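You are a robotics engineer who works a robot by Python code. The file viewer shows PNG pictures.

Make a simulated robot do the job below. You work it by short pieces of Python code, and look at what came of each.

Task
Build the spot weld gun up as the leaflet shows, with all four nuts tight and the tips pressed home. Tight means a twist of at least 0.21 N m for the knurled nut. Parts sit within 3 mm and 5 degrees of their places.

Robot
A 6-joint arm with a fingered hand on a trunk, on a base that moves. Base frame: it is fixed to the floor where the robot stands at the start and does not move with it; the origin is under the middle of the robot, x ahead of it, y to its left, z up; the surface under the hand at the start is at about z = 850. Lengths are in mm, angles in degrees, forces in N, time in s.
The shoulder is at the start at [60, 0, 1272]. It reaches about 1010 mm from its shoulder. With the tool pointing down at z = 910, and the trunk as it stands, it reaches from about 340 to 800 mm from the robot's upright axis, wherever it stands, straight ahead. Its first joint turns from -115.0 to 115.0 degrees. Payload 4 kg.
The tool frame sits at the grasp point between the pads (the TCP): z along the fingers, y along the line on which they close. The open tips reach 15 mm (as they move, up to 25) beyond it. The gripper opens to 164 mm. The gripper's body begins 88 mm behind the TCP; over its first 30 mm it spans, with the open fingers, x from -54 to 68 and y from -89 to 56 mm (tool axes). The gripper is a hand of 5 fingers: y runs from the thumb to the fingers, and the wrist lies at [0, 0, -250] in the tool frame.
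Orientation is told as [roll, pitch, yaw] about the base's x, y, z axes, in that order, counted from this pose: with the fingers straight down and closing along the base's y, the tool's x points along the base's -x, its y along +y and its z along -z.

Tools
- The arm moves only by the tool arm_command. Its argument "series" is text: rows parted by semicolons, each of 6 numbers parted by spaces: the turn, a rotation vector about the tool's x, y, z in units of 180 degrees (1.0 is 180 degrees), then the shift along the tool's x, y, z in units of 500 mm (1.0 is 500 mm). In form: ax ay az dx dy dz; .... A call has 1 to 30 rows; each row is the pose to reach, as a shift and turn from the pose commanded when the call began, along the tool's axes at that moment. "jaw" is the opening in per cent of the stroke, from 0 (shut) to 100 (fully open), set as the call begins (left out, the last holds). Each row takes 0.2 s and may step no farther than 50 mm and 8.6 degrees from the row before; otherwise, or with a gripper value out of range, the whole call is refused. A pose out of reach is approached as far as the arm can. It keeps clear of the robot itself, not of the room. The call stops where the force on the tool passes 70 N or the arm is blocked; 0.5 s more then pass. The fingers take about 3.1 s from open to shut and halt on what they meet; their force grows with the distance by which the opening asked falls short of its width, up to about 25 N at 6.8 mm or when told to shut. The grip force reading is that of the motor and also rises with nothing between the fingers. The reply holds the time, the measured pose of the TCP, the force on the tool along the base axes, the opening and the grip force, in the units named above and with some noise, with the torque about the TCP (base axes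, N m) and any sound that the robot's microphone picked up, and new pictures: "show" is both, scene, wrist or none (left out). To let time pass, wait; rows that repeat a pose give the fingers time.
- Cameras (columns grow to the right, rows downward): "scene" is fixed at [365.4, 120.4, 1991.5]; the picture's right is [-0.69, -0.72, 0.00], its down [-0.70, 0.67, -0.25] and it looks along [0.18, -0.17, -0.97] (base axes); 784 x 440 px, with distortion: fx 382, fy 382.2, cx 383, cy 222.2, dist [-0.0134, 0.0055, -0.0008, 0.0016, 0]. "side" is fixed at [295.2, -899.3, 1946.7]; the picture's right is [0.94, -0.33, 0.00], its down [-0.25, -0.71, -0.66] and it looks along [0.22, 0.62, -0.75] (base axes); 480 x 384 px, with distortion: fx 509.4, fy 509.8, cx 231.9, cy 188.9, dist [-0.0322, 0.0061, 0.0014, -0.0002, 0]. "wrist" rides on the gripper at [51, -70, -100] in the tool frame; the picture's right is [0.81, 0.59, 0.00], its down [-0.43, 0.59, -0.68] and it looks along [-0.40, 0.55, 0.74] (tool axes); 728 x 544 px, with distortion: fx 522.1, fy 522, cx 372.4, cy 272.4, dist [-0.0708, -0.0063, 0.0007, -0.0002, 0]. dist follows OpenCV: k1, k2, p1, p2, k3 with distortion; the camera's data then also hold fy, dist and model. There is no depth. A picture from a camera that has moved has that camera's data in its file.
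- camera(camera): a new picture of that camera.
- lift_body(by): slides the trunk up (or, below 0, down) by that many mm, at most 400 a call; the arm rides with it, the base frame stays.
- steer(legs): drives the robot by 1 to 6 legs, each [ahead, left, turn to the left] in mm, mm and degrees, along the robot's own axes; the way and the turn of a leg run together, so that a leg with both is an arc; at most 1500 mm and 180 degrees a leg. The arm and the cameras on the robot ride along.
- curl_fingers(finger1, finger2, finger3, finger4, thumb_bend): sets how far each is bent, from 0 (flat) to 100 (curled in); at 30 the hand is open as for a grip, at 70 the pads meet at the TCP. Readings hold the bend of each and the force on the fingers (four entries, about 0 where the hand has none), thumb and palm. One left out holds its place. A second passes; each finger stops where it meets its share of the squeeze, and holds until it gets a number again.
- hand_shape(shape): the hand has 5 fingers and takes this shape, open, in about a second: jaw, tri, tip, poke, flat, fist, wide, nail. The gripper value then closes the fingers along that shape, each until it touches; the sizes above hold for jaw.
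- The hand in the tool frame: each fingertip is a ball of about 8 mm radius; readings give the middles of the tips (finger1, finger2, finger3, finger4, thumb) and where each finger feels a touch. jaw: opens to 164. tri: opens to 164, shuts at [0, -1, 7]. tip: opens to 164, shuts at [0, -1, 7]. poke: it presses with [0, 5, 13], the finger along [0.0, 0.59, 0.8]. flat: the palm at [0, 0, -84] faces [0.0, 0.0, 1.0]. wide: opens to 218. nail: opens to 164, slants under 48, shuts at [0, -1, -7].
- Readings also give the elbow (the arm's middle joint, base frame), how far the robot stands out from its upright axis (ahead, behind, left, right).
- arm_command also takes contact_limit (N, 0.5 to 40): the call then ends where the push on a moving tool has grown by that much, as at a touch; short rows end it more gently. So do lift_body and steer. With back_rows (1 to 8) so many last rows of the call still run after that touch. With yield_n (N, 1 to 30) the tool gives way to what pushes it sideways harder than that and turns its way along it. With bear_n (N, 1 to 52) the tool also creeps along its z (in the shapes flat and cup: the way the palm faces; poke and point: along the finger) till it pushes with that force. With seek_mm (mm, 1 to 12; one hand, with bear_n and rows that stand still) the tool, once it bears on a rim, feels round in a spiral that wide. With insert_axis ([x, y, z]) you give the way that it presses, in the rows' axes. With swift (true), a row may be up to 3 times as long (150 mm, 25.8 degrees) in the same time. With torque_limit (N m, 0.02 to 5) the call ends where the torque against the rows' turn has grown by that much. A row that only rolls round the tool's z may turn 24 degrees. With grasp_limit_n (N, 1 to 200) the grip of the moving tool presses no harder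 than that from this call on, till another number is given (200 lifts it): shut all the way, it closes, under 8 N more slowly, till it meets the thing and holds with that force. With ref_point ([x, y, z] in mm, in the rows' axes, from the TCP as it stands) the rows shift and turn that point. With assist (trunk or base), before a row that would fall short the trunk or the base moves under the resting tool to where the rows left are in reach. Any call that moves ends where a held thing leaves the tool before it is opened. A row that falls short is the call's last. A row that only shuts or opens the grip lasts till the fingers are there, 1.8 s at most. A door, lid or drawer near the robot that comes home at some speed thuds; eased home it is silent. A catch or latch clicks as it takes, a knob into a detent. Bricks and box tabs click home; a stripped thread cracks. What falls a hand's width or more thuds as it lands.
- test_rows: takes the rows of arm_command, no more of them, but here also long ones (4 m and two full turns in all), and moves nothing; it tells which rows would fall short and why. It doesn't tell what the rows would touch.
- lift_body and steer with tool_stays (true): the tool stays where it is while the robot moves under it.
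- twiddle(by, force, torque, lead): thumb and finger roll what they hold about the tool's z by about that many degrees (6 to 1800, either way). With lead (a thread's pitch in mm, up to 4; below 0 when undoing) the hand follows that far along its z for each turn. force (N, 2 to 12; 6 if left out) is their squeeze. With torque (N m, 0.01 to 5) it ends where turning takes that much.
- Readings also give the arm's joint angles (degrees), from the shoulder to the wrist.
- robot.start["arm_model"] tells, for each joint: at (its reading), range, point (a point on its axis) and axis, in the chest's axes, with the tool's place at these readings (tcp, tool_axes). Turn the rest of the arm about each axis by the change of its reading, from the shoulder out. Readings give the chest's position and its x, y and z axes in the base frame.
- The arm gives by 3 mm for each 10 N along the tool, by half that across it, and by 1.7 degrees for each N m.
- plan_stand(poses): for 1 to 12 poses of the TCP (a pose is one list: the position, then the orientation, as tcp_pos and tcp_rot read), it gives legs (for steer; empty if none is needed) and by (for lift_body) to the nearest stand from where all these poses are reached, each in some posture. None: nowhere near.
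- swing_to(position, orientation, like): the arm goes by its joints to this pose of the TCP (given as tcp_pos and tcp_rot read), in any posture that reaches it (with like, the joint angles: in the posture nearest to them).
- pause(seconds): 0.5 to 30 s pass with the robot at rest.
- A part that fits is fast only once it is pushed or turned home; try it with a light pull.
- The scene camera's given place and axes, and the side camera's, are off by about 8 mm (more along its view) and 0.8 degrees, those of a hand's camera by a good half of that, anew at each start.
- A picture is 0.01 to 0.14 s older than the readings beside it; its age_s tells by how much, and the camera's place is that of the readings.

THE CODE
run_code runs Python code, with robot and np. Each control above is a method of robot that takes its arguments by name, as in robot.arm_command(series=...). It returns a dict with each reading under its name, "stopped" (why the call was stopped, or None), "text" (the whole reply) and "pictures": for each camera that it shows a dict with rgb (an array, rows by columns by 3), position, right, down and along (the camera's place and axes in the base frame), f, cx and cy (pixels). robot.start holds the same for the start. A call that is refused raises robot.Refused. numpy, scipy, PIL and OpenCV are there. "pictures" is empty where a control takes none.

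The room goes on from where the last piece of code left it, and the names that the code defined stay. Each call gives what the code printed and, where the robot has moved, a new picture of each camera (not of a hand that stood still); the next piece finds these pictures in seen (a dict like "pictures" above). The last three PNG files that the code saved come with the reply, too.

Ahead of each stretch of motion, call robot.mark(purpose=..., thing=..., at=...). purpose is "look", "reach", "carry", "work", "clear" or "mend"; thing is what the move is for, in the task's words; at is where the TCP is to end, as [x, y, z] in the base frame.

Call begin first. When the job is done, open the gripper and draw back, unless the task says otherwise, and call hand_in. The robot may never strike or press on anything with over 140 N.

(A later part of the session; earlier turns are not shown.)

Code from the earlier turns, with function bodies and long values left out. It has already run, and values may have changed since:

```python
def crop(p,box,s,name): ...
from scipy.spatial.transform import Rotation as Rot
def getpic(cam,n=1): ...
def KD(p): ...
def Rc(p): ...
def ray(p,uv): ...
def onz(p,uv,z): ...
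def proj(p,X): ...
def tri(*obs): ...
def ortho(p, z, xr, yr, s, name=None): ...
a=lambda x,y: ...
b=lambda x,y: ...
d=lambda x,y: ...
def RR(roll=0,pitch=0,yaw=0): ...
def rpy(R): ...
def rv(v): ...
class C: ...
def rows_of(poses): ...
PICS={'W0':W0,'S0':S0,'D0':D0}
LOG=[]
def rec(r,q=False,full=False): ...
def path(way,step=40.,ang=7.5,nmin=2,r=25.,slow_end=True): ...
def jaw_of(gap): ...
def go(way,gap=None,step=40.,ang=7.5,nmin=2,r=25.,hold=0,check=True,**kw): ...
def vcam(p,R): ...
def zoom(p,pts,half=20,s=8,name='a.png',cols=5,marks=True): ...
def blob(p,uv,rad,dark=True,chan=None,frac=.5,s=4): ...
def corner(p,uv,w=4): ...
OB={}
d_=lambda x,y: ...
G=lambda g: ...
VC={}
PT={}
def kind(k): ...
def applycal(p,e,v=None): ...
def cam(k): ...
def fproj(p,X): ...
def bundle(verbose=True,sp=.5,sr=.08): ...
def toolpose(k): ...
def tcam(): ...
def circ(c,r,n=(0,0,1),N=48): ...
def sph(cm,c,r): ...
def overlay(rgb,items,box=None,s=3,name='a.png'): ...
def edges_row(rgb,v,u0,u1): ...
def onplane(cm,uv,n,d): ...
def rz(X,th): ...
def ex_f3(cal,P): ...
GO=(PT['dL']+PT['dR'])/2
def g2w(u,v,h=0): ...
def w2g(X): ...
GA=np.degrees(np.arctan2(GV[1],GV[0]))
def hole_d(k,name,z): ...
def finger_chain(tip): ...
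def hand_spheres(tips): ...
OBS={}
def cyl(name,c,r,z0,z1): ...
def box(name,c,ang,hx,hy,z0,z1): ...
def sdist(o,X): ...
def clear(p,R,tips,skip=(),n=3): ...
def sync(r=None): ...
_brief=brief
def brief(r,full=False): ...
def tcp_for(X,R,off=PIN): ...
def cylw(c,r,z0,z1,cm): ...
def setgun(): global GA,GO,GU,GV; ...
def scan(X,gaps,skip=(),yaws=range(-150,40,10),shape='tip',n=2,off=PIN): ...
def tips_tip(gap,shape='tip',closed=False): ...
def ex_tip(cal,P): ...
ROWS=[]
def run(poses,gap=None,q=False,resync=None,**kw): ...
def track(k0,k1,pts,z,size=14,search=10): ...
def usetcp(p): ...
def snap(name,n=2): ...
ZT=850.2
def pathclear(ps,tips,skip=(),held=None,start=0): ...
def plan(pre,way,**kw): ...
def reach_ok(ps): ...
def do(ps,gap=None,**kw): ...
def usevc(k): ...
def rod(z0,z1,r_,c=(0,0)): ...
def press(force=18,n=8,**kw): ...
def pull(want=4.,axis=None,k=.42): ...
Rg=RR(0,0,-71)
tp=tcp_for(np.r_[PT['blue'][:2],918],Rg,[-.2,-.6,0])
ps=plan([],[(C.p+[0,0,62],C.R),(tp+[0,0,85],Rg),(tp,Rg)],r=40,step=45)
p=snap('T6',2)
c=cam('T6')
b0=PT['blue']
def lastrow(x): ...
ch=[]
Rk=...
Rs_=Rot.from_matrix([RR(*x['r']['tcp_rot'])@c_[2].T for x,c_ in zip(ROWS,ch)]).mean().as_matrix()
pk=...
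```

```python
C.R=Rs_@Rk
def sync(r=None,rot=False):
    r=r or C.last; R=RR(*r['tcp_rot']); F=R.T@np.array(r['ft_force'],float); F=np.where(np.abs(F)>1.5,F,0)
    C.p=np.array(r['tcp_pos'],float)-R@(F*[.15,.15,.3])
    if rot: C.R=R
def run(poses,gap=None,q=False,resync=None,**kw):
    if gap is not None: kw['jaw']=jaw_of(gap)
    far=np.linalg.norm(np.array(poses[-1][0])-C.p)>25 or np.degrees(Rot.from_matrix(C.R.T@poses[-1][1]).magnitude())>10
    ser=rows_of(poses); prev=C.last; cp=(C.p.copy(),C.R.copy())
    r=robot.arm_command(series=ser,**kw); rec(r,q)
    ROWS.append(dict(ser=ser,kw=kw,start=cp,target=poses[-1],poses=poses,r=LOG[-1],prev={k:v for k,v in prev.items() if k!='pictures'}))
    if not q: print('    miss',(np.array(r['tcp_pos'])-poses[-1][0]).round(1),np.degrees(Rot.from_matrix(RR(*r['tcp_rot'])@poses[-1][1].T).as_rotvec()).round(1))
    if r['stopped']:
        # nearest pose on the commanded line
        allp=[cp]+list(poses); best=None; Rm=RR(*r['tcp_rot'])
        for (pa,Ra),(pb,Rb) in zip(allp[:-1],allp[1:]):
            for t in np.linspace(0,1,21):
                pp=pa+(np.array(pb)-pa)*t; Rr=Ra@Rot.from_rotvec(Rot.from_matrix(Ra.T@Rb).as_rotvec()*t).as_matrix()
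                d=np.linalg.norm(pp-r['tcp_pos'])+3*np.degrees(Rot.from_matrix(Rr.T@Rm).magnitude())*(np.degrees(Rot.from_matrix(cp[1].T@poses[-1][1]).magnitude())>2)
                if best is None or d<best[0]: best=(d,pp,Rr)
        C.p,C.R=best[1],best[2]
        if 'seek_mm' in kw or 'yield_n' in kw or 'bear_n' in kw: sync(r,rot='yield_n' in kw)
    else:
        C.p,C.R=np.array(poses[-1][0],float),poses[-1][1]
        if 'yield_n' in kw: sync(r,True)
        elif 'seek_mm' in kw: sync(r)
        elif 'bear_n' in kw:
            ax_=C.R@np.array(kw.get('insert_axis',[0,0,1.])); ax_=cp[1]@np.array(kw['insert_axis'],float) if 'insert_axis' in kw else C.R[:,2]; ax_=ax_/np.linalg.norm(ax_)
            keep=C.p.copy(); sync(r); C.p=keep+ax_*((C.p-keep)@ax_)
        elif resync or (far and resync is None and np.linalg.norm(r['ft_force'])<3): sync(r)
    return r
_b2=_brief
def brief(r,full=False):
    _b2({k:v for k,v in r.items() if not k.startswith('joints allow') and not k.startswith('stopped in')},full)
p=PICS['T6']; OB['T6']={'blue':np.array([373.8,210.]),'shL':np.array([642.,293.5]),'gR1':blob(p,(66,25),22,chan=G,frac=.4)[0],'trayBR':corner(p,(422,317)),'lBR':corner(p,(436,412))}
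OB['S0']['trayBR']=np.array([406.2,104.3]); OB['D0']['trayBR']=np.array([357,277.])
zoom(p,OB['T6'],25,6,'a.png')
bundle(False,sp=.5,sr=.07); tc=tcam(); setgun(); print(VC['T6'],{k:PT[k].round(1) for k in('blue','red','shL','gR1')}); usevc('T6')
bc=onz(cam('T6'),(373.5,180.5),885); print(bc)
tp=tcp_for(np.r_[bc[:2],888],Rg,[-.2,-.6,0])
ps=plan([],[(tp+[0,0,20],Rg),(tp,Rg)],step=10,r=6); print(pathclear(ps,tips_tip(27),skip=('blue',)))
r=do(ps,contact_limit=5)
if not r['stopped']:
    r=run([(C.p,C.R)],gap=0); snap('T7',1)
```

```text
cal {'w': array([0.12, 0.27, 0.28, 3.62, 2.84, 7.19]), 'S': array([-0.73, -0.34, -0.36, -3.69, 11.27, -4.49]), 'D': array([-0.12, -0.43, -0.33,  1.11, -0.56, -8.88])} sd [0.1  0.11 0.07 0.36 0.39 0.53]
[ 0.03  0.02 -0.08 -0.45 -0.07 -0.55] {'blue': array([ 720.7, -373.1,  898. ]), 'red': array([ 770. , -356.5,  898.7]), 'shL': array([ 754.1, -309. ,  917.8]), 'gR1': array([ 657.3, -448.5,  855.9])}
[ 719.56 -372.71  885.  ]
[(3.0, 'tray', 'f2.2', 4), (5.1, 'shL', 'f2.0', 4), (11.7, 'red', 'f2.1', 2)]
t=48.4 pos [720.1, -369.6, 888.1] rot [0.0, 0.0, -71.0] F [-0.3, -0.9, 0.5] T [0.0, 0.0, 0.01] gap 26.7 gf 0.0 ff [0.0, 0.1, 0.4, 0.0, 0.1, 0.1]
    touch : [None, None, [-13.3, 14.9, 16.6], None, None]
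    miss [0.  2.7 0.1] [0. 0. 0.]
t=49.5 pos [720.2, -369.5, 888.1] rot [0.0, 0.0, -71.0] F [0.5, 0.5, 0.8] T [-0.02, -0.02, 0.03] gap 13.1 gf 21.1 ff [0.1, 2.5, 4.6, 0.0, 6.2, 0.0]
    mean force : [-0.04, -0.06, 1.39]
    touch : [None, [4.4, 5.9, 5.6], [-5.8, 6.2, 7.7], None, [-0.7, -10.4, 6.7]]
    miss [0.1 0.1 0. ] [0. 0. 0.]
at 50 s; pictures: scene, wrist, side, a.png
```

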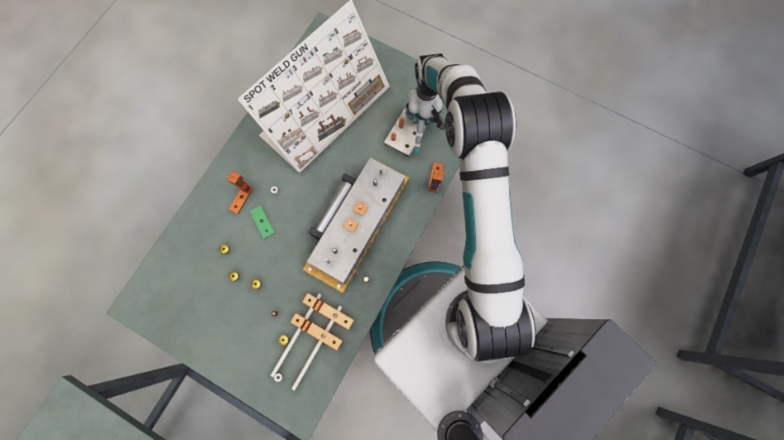

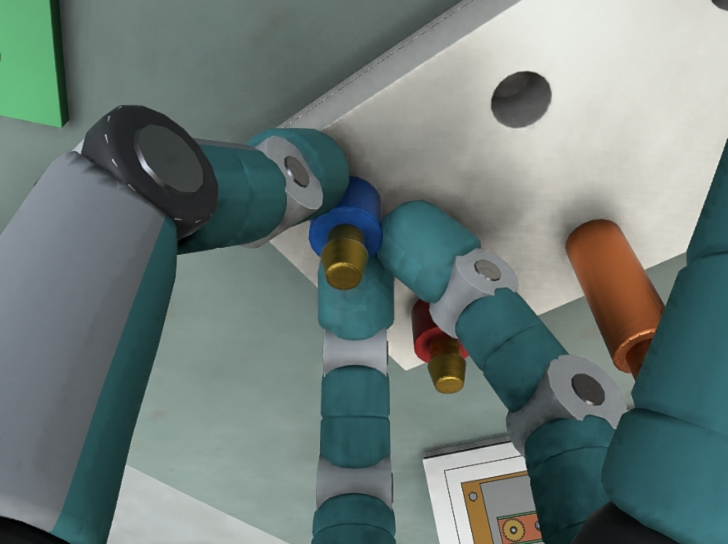

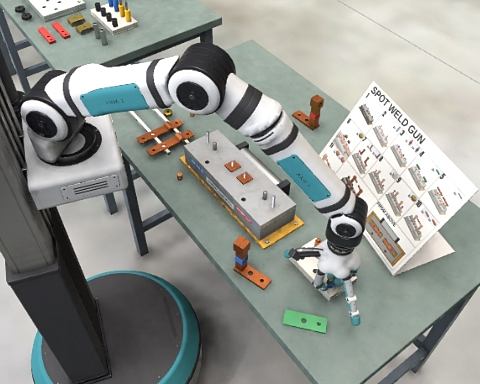

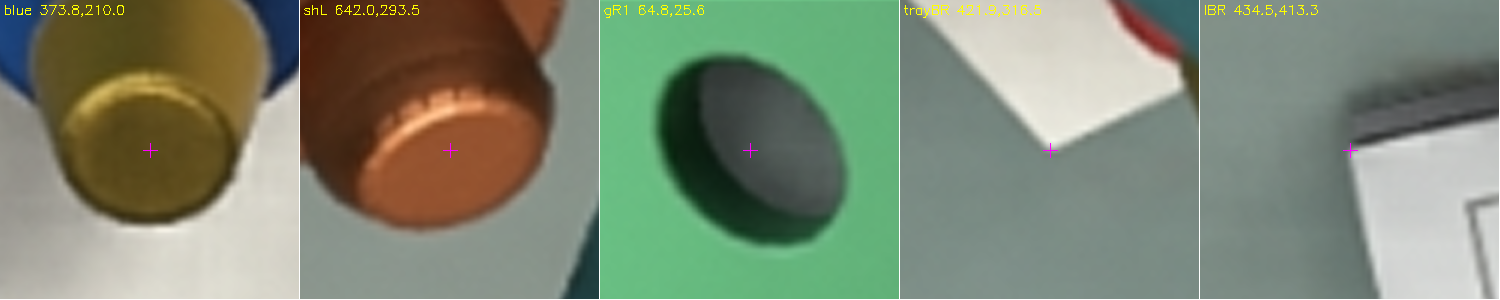

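```python
OB['T6'].pop('gR1'); OB['T6']['gR2']=np.array([65.2,25.6]); PT['gR1']=np.array([629.5,-429.9,854.2]); OB['T6']['shL']=np.array([642.,294.5])
bundle(False,sp=.5,sr=.07); tc=tcam(); setgun(); print(VC['T6'],{k:PT[k].round(1) for k in('blue','red','shL','gR1','gR2','trayFL','trayBR','wL','wR')})
p=snap('T7',2)
ct=onz(tc,(346,232.5),888.1-885.3); nt=onz(tc,(343.5,276.3),888.1-900); print(ct,nt)
overlay(p['rgb'],[(tc,circ([-.8,-1.3,z],r_),col) for z,r_,col in((18,9,(255,255,0)),(3,9,(0,255,255)),(-12,3.7,(255,0,0)))],(280,140,440,310),6,'a.png');
```

```text
cal {'w': array([0.19, 0.23, 0.26, 3.74, 3.03, 7.37]), 'S': array([-0.98, -0.35, -0.26, -3.23,  6.52, -7.  ]), 'D': array([-0.12, -0.31, -0.3 , -1.58, -0.49, -5.39])} sd [0.09 0.11 0.07 0.36 0.37 0.52]
[ 0.    0.01 -0.02 -0.25  0.01 -0.48] {'blue': array([ 720.3, -372.8,  898.9]), 'red': array([ 768.9, -356.4,  899.6]), 'shL': array([ 753.4, -309.3,  918.9]), 'gR1': array([ 628.9, -430.1,  854.5]), 'gR2': array([ 658. , -449.5,  854.5]), 'trayFL': array([ 664.2, -258.2,  869.8]), 'trayBR': array([ 795. , -375.4,  871.2]), 'wL': array([547.8,  72.5, 923.7]), 'wR': array([598.5, -90.2, 923.7])}
[-0.67 -2.36  2.8 ] [ -1.23  -1.81 -11.9 ]
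at 50 s; pictures: a.png
```

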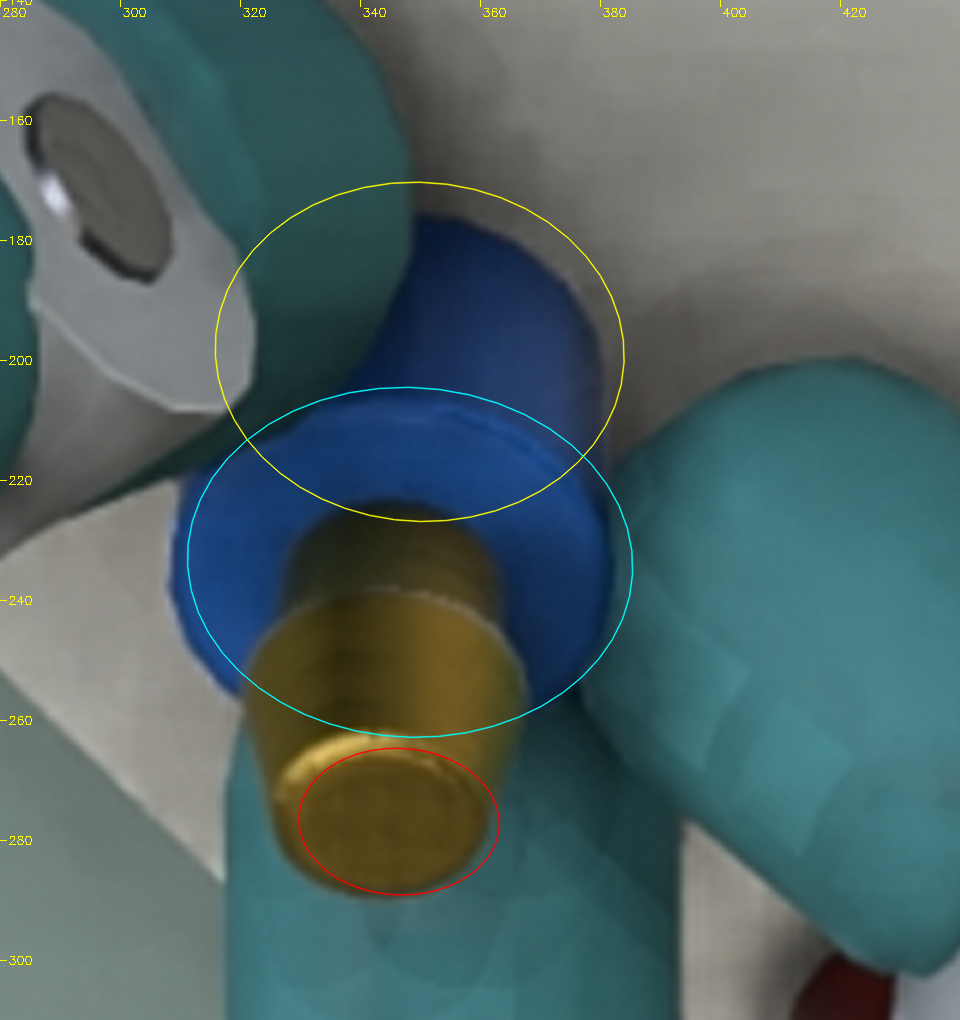

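```python
import types
_run=run
def run(poses,gap=None,q=False,resync=None,**kw):
    d=np.linalg.norm(np.array(poses[-1][0])-C.p)
    r=_run(poses,gap,q,resync=bool(resync),**kw)
    if resync is None and not r['stopped'] and not any(k in kw for k in('bear_n','yield_n','seek_mm')) and np.linalg.norm(r['ft_force'])<2 and d>1:
        C.p=C.p+(np.array(r['tcp_pos'])-C.p)*(.15 if d>60 else .45)
    return r
OBS.pop('blue'); box('tray',(PT['trayFL']+PT['trayBR'])/2,GA,45,75,ZT,871.5)
ax=np.array([-1.3,-1.5,0]); Rp=RR(0,0,-52)
p0=C.p.copy(); tp=tcp_for(PT['wL']+[0,0,56],Rp,ax)
ps=plan([(p0+[0,-.5,z],C.R) for z in(5,14,27)],[(p0+[-20,25,130],C.R),(tp+[0,0,35],Rp),(tp,Rp)],r=50,step=45)
print(pathclear(ps,tips_tip(16,closed=True),held=rod(0,34,7),start=3))
robot.mark(purpose='carry',thing='blue water fitting',at=[549,74,941])
r=do(ps); p=snap('P9',2); c=cam('P9')
overlay(p['rgb'],[(c,circ(PT['wL'],6.3),(255,255,0))]+[(tc,circ(ax+[0,0,z],r_),col) for z,r_,col in((16,9,(255,255,0)),(2.5,9,(0,255,255)),(-12,3.7,(255,0,0)),(32,6,(255,0,255)))],(280,90,440,300),5,'a.png');
```

```text
[(16.2, 'tray', 'held', 3), (22.0, 'gun', 'held', 17), (22.1, 'shL', 'f2.1', 3), (23.8, 'red', 'f3.2', 3)]
t=54.3 pos [549.5, 77.2, 980.9] rot [0.1, -0.1, -52.2] F [0.2, -0.6, -0.6] T [0.01, 0.01, -0.04] gap 11.7 gf 24.8 ff [0.0, 13.0, 16.1, 0.1, 24.0, 0.0]
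    touch : [None, [4.2, 4.6, 6.1], [-5.9, 6.4, 6.7], None, [-0.6, -9.2, 6.6]]
    miss [1.3 2.7 1.2] [-0.  -0.1 -0.2]
at 54 s; pictures: scene, wrist, side, a.png
```

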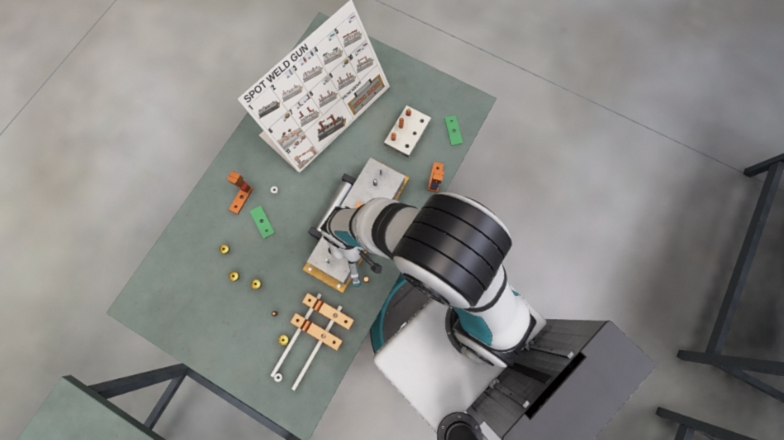

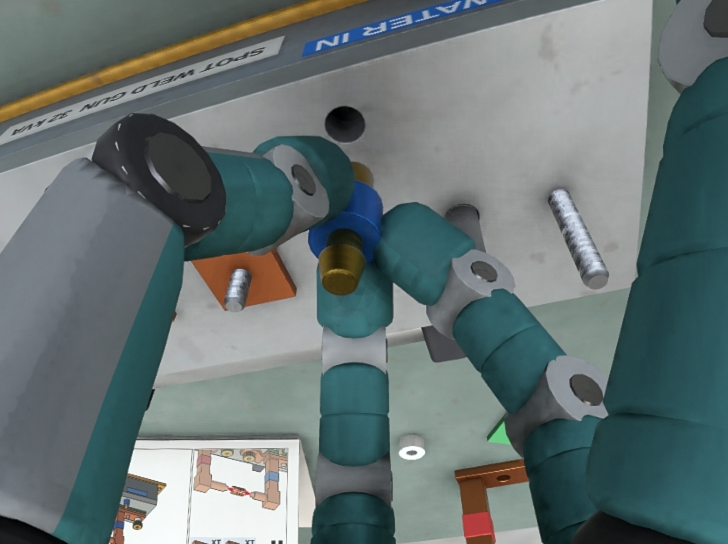

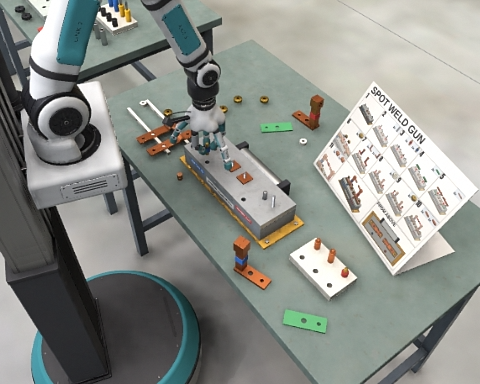

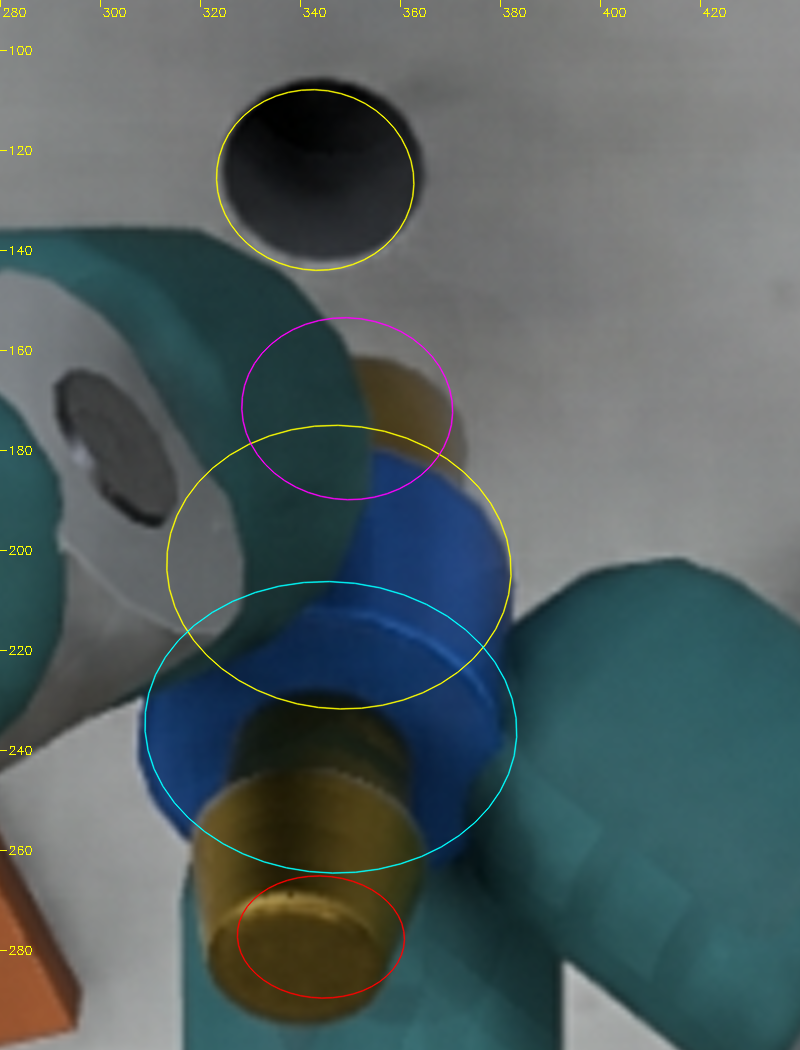

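```python
p=PICS['P9']; OB['P9']={'wL':blob(p,(344,124),26,frac=.6)[0],'sL':np.array([597.,282.3]),'wash':blob(p,(411,453),7,frac=.4)[0],'pLb':corner(p,(296,295)),'csL':np.array([233.,306.])}
zoom(p,OB['P9'],25,6,'a.png')
bundle(False,sp=.5,sr=.07); tc=tcam(); setgun(); print(VC['P9'],PT['wL'])
ax=np.array([-1.4,0,0]); xy=tcp_for(PT['wL'],Rp,ax)[:2]
r=go([(np.r_[xy,960],Rp)],step=10); snap('P10',1)
r=go([(np.r_[xy,936],Rp)],step=5,contact_limit=5); snap('P11',1)
```

```text
cal {'w': array([0.19, 0.23, 0.25, 3.74, 3.04, 7.45]), 'S': array([-0.99, -0.37, -0.27, -2.9 ,  6.42, -7.55]), 'D': array([-0.12, -0.31, -0.32, -1.69, -0.44, -5.87])} sd [0.08 0.11 0.06 0.34 0.36 0.52]
[-0.03 -0.01  0.01  0.46 -0.25  0.4 ] [547.71  72.65 923.54]
t=55.2 pos [547.3, 74.4, 960.4] rot [0.1, -0.1, -52.2] F [0.1, 0.3, -0.7] T [-0.05, 0.01, -0.01] gap 11.7 gf 24.9 ff [0.0, 13.0, 16.2, 0.0, 23.9, 0.0]
    touch : [None, [4.0, 5.6, 6.2], [-6.1, 7.2, 6.8], None, [-1.4, -8.7, 6.0]]
    miss [0.4 0.6 0.4] [-0.  -0.1 -0.2]
t=57.2 pos [547.4, 73.8, 938.0] rot [0.2, -0.2, -52.3] F [-0.5, 3.4, 0.0] T [-0.04, -0.05, -0.05] gap 11.7 gf 25.3 ff [0.0, 13.3, 21.1, 0.0, 24.3, 0.0]
   STOPPED: stopped in row 7: the force on the tool changed by as much as was asked; the commanded pose now lies on the row's line, as far along as the tool got
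    touch : [None, [3.3, 6.1, 6.4], [-5.9, 7.2, 9.5], None, [-1.6, -10.0, 7.6]]
    heard : snap
    miss [0.5 0.  2. ] [-0.  -0.3 -0.3]
at 57 s; pictures: scene, wrist, side, a.png
```

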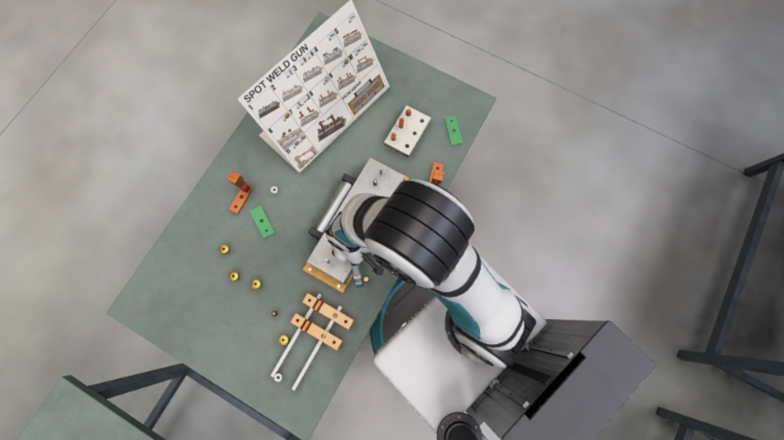

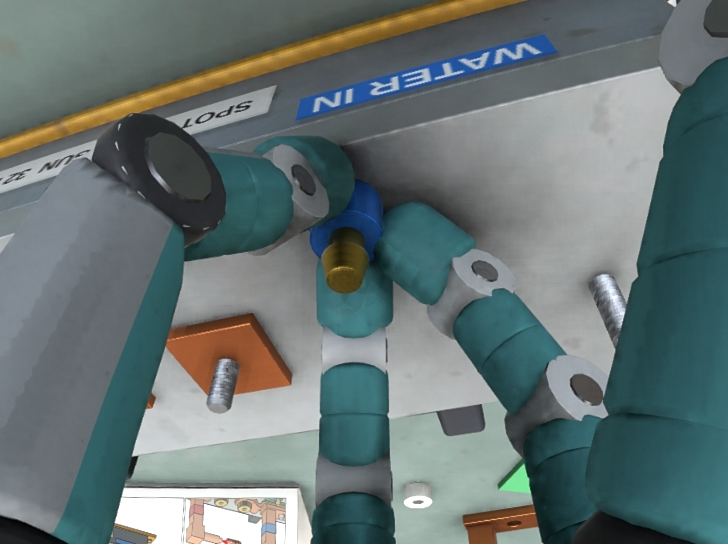

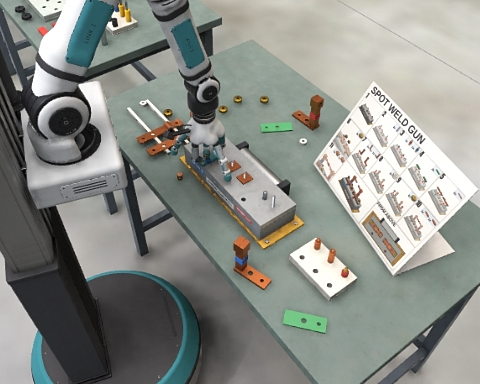

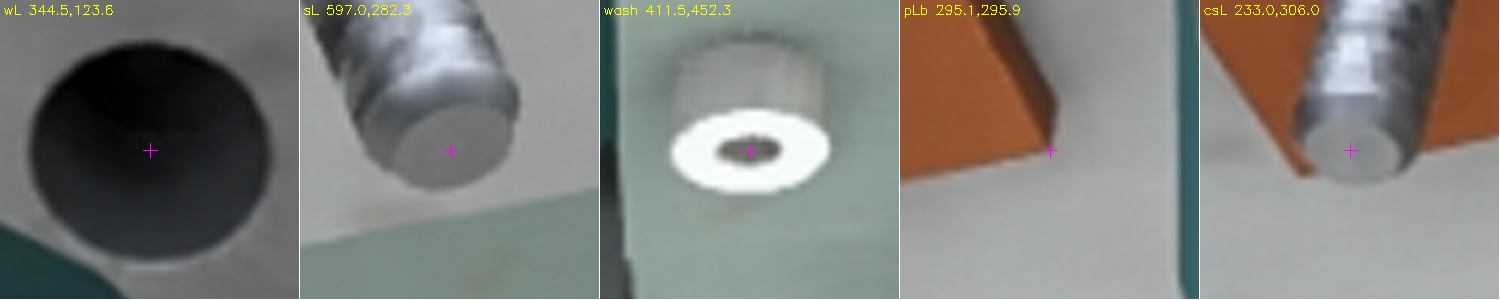

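```python
robot.mark(purpose='work',thing='light pull on the blue water fitting',at=[547,74,940])
r=pull(4.5,k=.5)
OB['P9'].update(csL=np.array([233.6,306.5]),sL=np.array([597.5,282.0]))
cyl('fitL',PT['wL'],9,GO[2],GO[2]+15); cyl('fitL2',PT['wL'],5.5,GO[2],GO[2]+29)
for k in('shS','shL'): cyl(k,PT[k],8,869,PT[k][2]-12); cyl(k+'2',PT[k],5,869,PT[k][2])
scan(np.r_[PT['red'][:2],888.5],(16,27),skip=('red','tray'),yaws=range(-130,10,10),n=1)
```

```text
t=57.8 pos [547.4, 73.7, 938.2] rot [0.1, -0.2, -52.2] F [-0.8, 4.6, -6.1] T [-0.02, -0.01, -0.04] gap 11.7 gf 24.5 ff [0.1, 13.3, 17.5, 0.1, 22.7, 0.0]
    touch : [None, [4.3, 5.9, 5.7], [-6.9, 7.9, 7.3], None, [-1.2, -8.7, 6.3]]
    miss [ 0.5 -0.1 -2. ] [-0.1 -0.2 -0.2]
-130 [(7.5, 'shL', 'f5.1'), (8.3, 'shL', 'f5.1')]
-120 [(14.4, 'shL', 'f5.1'), (14.4, 'shL', 'f5.1')]
-110 [(15.6, 'shL2', 'f1.1'), (20.7, 'shL', 'f5.1')]
-100 [(3.1, 'shS', 'f1.2'), (7.7, 'shS2', 'f1.2')]
-90 [(-6.7, 'shS', 'f1.2'), (-1.7, 'shS2', 'f1.2')]
-80 [(2.3, 'shS', 'f1.2'), (7.0, 'shS2', 'f1.2')]
-70 [(14.3, 'shL2', 'f1.1'), (21.9, 'shL', 'f2.1')]
-60 [(15.2, 'shL', 'f2.1'), (15.4, 'shL', 'f2.1')]
-50 [(8.4, 'shL', 'f2.1'), (8.8, 'shL', 'f2.1')]
-40 [(1.1, 'shL', 'f2.1'), (2.7, 'shL', 'f2.1')]
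-30 [(-5.4, 'shL', 'f2.1'), (-3.4, 'shL2', 'f2.1')]
-20 [(-11.3, 'shL2', 'f2.1'), (-7.8, 'shL2', 'f2.1')]
-10 [(-9.0, 'shL2', 'f2.1'), (-6.6, 'shL2', 'f2.1')]
0 [(-3.0, 'shL', 'f2.1'), (-0.7, 'shL', 'f2.1')]
at 58 s; pictures: scene, wrist, side
```

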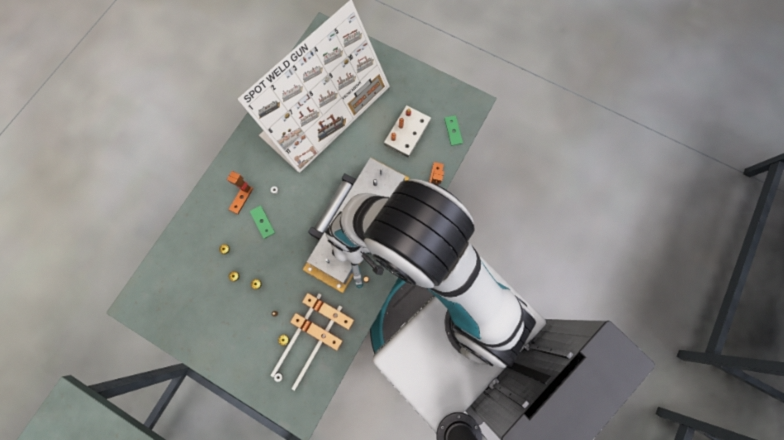

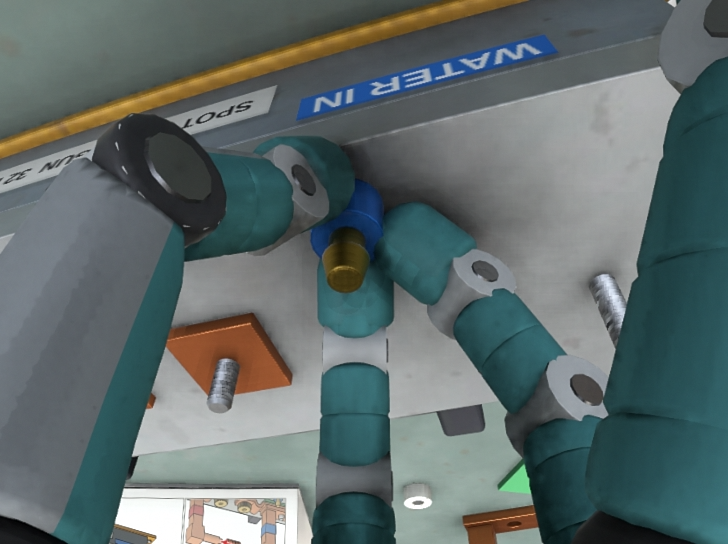

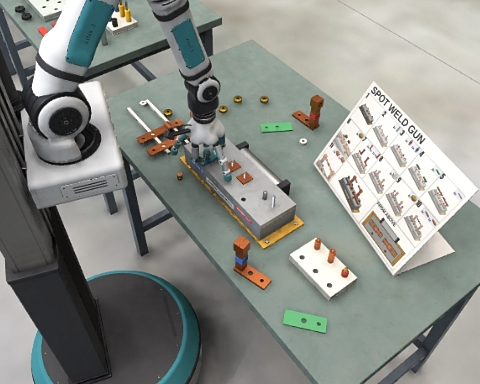

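```python
robot.mark(purpose='clear',thing='blue water fitting',at=[547,74,1000])
r=run([(C.p,C.R)],gap=29); C.p=C.p+(np.array(r['tcp_pos'])-C.p)*.5
Rg=RR(0,0,-60); PIN=np.array([-.8,-1.,0]); tp=tcp_for(np.r_[PT['red'][:2],917],Rg,PIN)
ps=plan([],[(C.p+[0,0,70],C.R),(tp+[0,0,85],Rg),(tp,Rg)],r=40,step=45)
print(pathclear(ps,tips_tip(29),skip=()))
robot.mark(purpose='reach',thing='red water fitting',at=[769,-356,888])
r=do(ps); p=snap('T8',2); c=cam('T8'); b0=PT['red']
overlay(p['rgb'],[(c,circ([b0[0],b0[1],z],r_),col) for z,r_,col in((871.5,9,(255,255,0)),(885,9,(0,255,255)),(899.3,3.7,(255,0,0)))],(280,90,440,260),6,'a.png');
```

```text
t=60.1 pos [547.7, 74.2, 938.2] rot [0.1, -0.1, -52.2] F [-0.8, -0.1, 0.0] T [-0.02, -0.01, 0.01] gap 30.3 gf 0.1 ff [0.0, 0.0, 0.0, 0.1, 0.0, 0.0]
    mean force : [-0.46, 0.18, 0.23]
    miss [ 0.8  0.4 -2. ] [-0.  -0.1 -0.2]
[(4.6, 'fitL', 'f5.2', 0), (7.3, 'red', 'f5.2', 15), (7.4, 'gun', 'f2.2', 0), (8.1, 'fitL2', 'f5.2', 0)]
t=64.6 pos [769.8, -354.6, 919.0] rot [0.1, -0.1, -60.2] F [-1.0, 0.2, 0.9] T [0.03, 0.0, -0.01] gap 30.0 gf 0.1 ff [0.0, 0.1, 0.0, 0.0, 0.0, 0.0]
    miss [0.3 0.6 2. ] [-0.  -0.1 -0.2]
at 65 s; pictures: scene, wrist, side, a.png
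```

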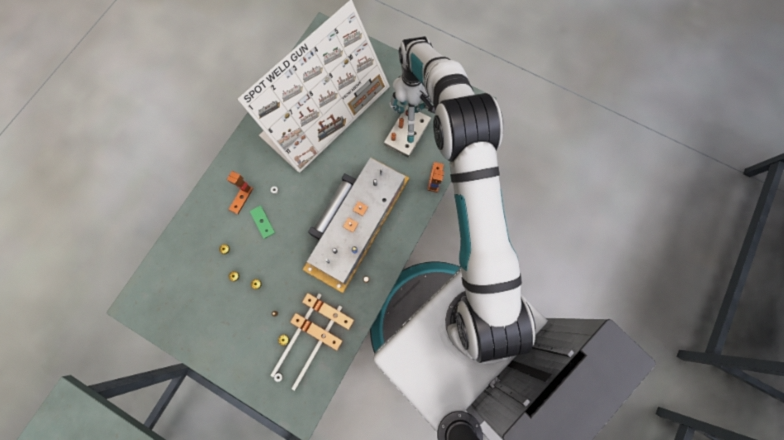

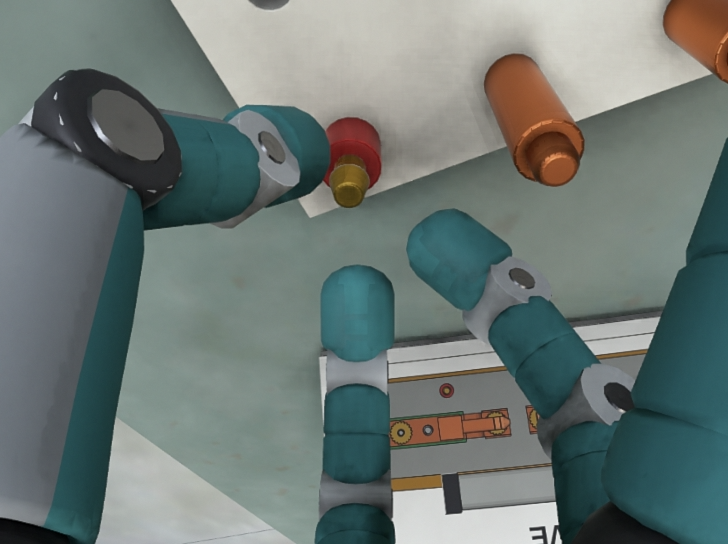

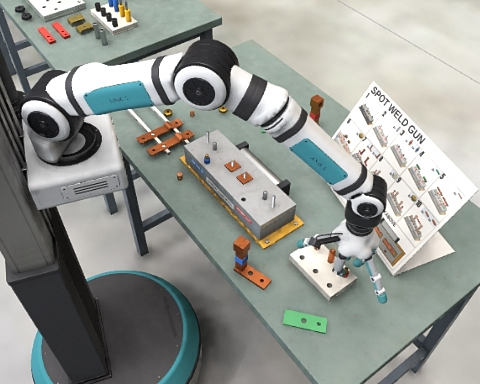

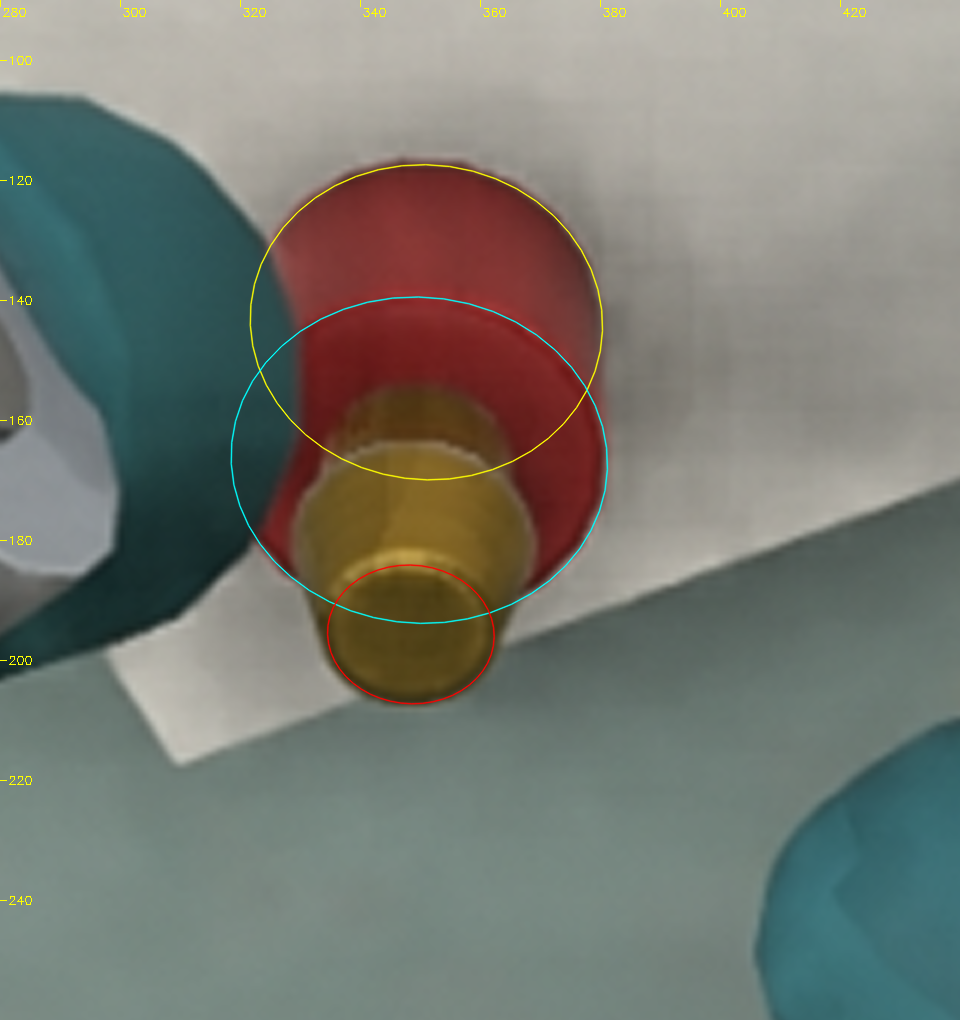

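```python
tp=tcp_for(np.r_[PT['red'][:2],888.2],Rg,PIN)
r=go([(tp,Rg)],step=10,contact_limit=5)
assert not r['stopped']
r=run([(C.p,C.R)],gap=0); snap('T9',1)
OBS.pop('red'); ax=np.array([-1.,-.7,0]); Rp=RR(0,0,-43)
p0=C.p.copy(); tp=tcp_for(PT['wR']+[0,0,56],Rp,ax)
ps=plan([(p0+[0,0,z],C.R) for z in(5,14,27)],[(p0+[-20,25,135],C.R),(tp+[0,0,42],Rp),(tp,Rp)],r=50,step=45)
print(pathclear(ps,tips_tip(16,closed=True),held=rod(0,34,7),start=3))
robot.mark(purpose='carry',thing='red water fitting',at=[599,-89,939])
r=do(ps); p=snap('P12',2); c=cam('P12')
overlay(p['rgb'],[(c,circ(PT['wR'],6.3),(255,255,0))]+[(tc,circ(ax+[0,0,z],r_),col) for z,r_,col in((16,9,(255,255,0)),(2.5,9,(0,255,255)),(-12,3.7,(255,0,0)),(30,6,(255,0,255)))],(280,90,440,300),5,'a.png');
```

```text
t=66.2 pos [768.0, -355.9, 890.3] rot [0.1, -0.1, -60.2] F [0.0, 0.5, -0.1] T [-0.01, -0.03, 0.04] gap 30.0 gf 0.1 ff [0.0, 0.1, 0.0, 0.1, 0.0, 0.0]
    miss [-1.5 -0.7  2.1] [-0.  -0.1 -0.2]
t=67.5 pos [767.7, -355.9, 889.8] rot [0.0, -0.1, -60.2] F [-1.2, -0.1, 0.3] T [0.02, 0.01, 0.01] gap 12.8 gf 17.8 ff [0.0, 9.7, 8.8, 0.1, 17.3, 0.0]
    mean force : [-0.02, -0.08, 0.12]
    touch : [None, [3.6, 7.3, 7.4], [-6.1, 7.4, 6.0], None, [-0.3, -8.9, 6.3]]
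    miss [-1.1 -0.4  0.7] [-0.1 -0.  -0.2]
[(17.6, 'tray', 'held', 3), (18.8, 'shL2', 'f2.2', 3), (21.0, 'shL', 'f2.2', 3), (21.9, 'gun', 'held', 13)]
t=70.8 pos [599.3, -88.7, 980.6] rot [0.1, 0.1, -43.1] F [-0.2, -0.4, -0.3] T [0.0, 0.0, 0.0] gap 11.6 gf 17.5 ff [0.0, 11.1, 10.1, 0.0, 19.0, 0.0]
    touch : [None, [3.4, 5.1, 6.3], [-5.2, 7.3, 6.0], None, [-0.2, -8.9, 6.8]]
    miss [1.  0.3 1. ] [ 0.1  0.  -0.1]
at 71 s; pictures: scene, wrist, side, a.png
```

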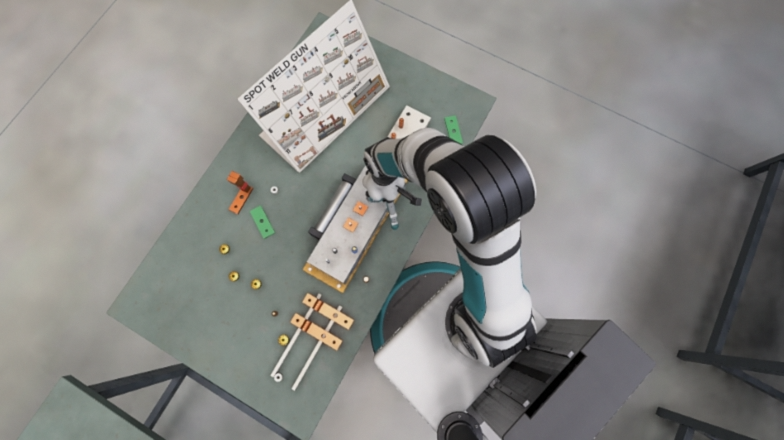

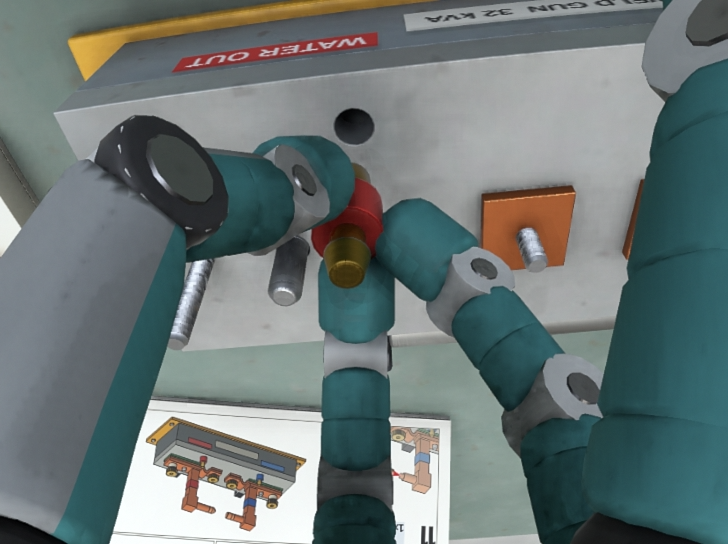

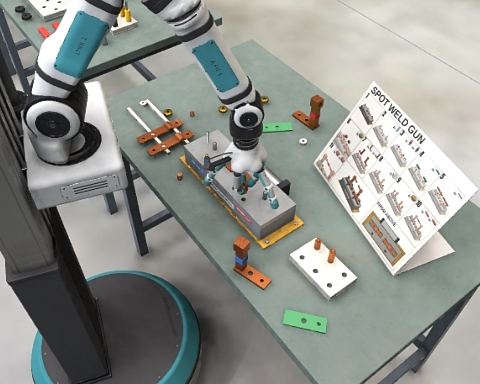

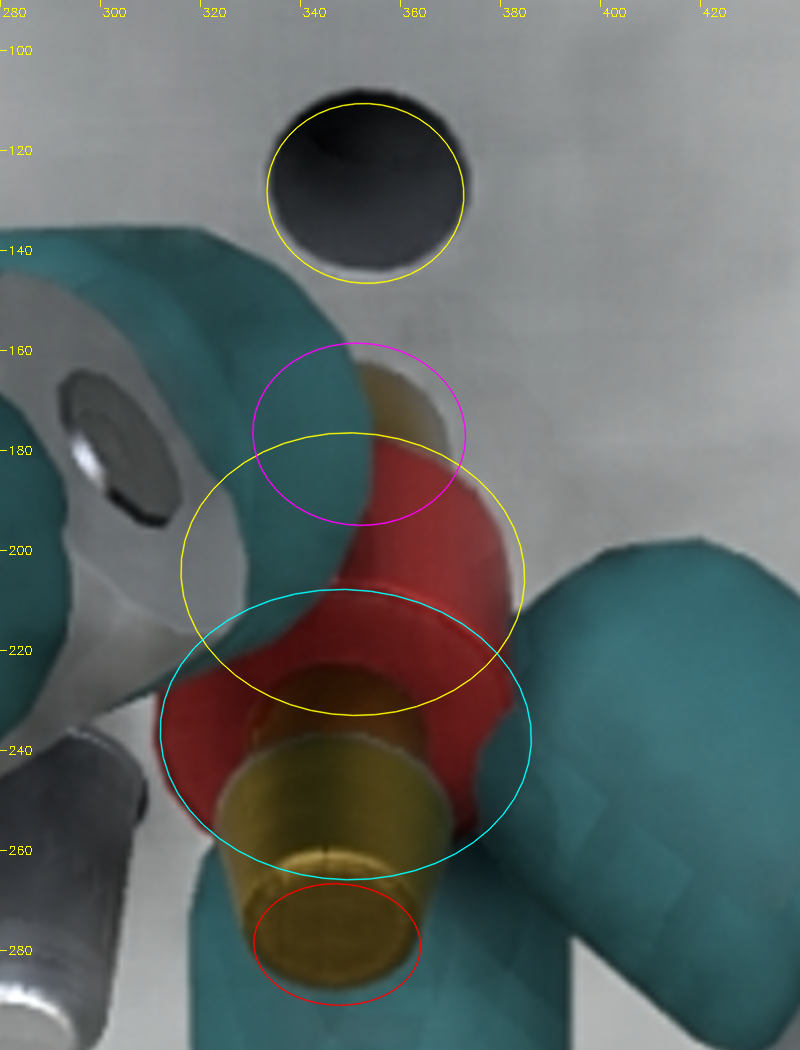

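```python
p=PICS['P12']; OB['P12']={'wR':blob(p,(353,126),26,frac=.6)[0],'csR':np.array([537.5,266.]),'dRt':np.array([282.5,298.]),'pRa':corner(p,(483,268)),'sR':np.array([176.5,343.5])}
OB['P12'].pop('pRa'); OB['P12']['pRb']=corner(p,(566,265))
OB['P1']['csR']=np.array([648.5,103.5])
zoom(p,OB['P12'],25,6,'a.png'); zoom(PICS['P1'],{'csR':OB['P1']['csR']},25,6,'b.png')
bundle(False,sp=.5,sr=.07); tc=tcam(); setgun(); print(VC['P12'],PT['wR'],w2g(PT['csR']),w2g(PT['sR']))
ax=np.array([-2.5,0,0]); xy=tcp_for(PT['wR'],Rp,ax)[:2]
r=go([(np.r_[xy,961],Rp)],step=10)
r=go([(np.r_[xy,937],Rp)],step=5,contact_limit=5); snap('P13',1)
```

```text
cal {'w': array([0.18, 0.25, 0.28, 3.69, 3.03, 7.42]), 'S': array([-0.99, -0.39, -0.27, -2.51,  6.57, -7.66]), 'D': array([-0.11, -0.32, -0.31, -1.31, -0.23, -5.71])} sd [0.08 0.1  0.06 0.34 0.36 0.52]
[ 0.02 -0.01 -0.03  0.58 -0.15  0.23] [598.11 -90.25 923.56] [-27.85   0.37  21.88] [-150.13    0.68   43.33]
t=72.4 pos [596.3, -88.4, 962.9] rot [0.1, 0.1, -43.1] F [0.5, 0.4, -0.4] T [0.01, 0.02, 0.01] gap 11.6 gf 17.5 ff [0.0, 10.9, 10.2, 0.0, 19.1, 0.0]
    touch : [None, [3.8, 6.0, 7.3], [-5.8, 7.1, 6.0], None, [-0.1, -9.0, 7.5]]
    miss [0.  0.1 1.9] [ 0.1  0.  -0.1]
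t=74.5 pos [598.3, -88.9, 939.3] rot [0.0, 0.2, -43.1] F [-2.3, 0.5, 0.6] T [0.0, 0.04, -0.04] gap 12.1 gf 24.3 ff [0.0, 14.6, 13.0, 0.0, 25.9, 0.0]
   STOPPED: stopped in row 7: the force on the tool changed by as much as was asked; the commanded pose now lies on the row's line, as far along as the tool got
    touch : [None, [5.8, 5.6, 6.6], [-5.5, 7.8, 6.0], None, [0.7, -9.0, 7.0]]
    heard : snap
    miss [ 2.  -0.4  2.3] [ 0.1  0.1 -0.1]
at 75 s; pictures: scene, wrist, side, a.png, b.png
```

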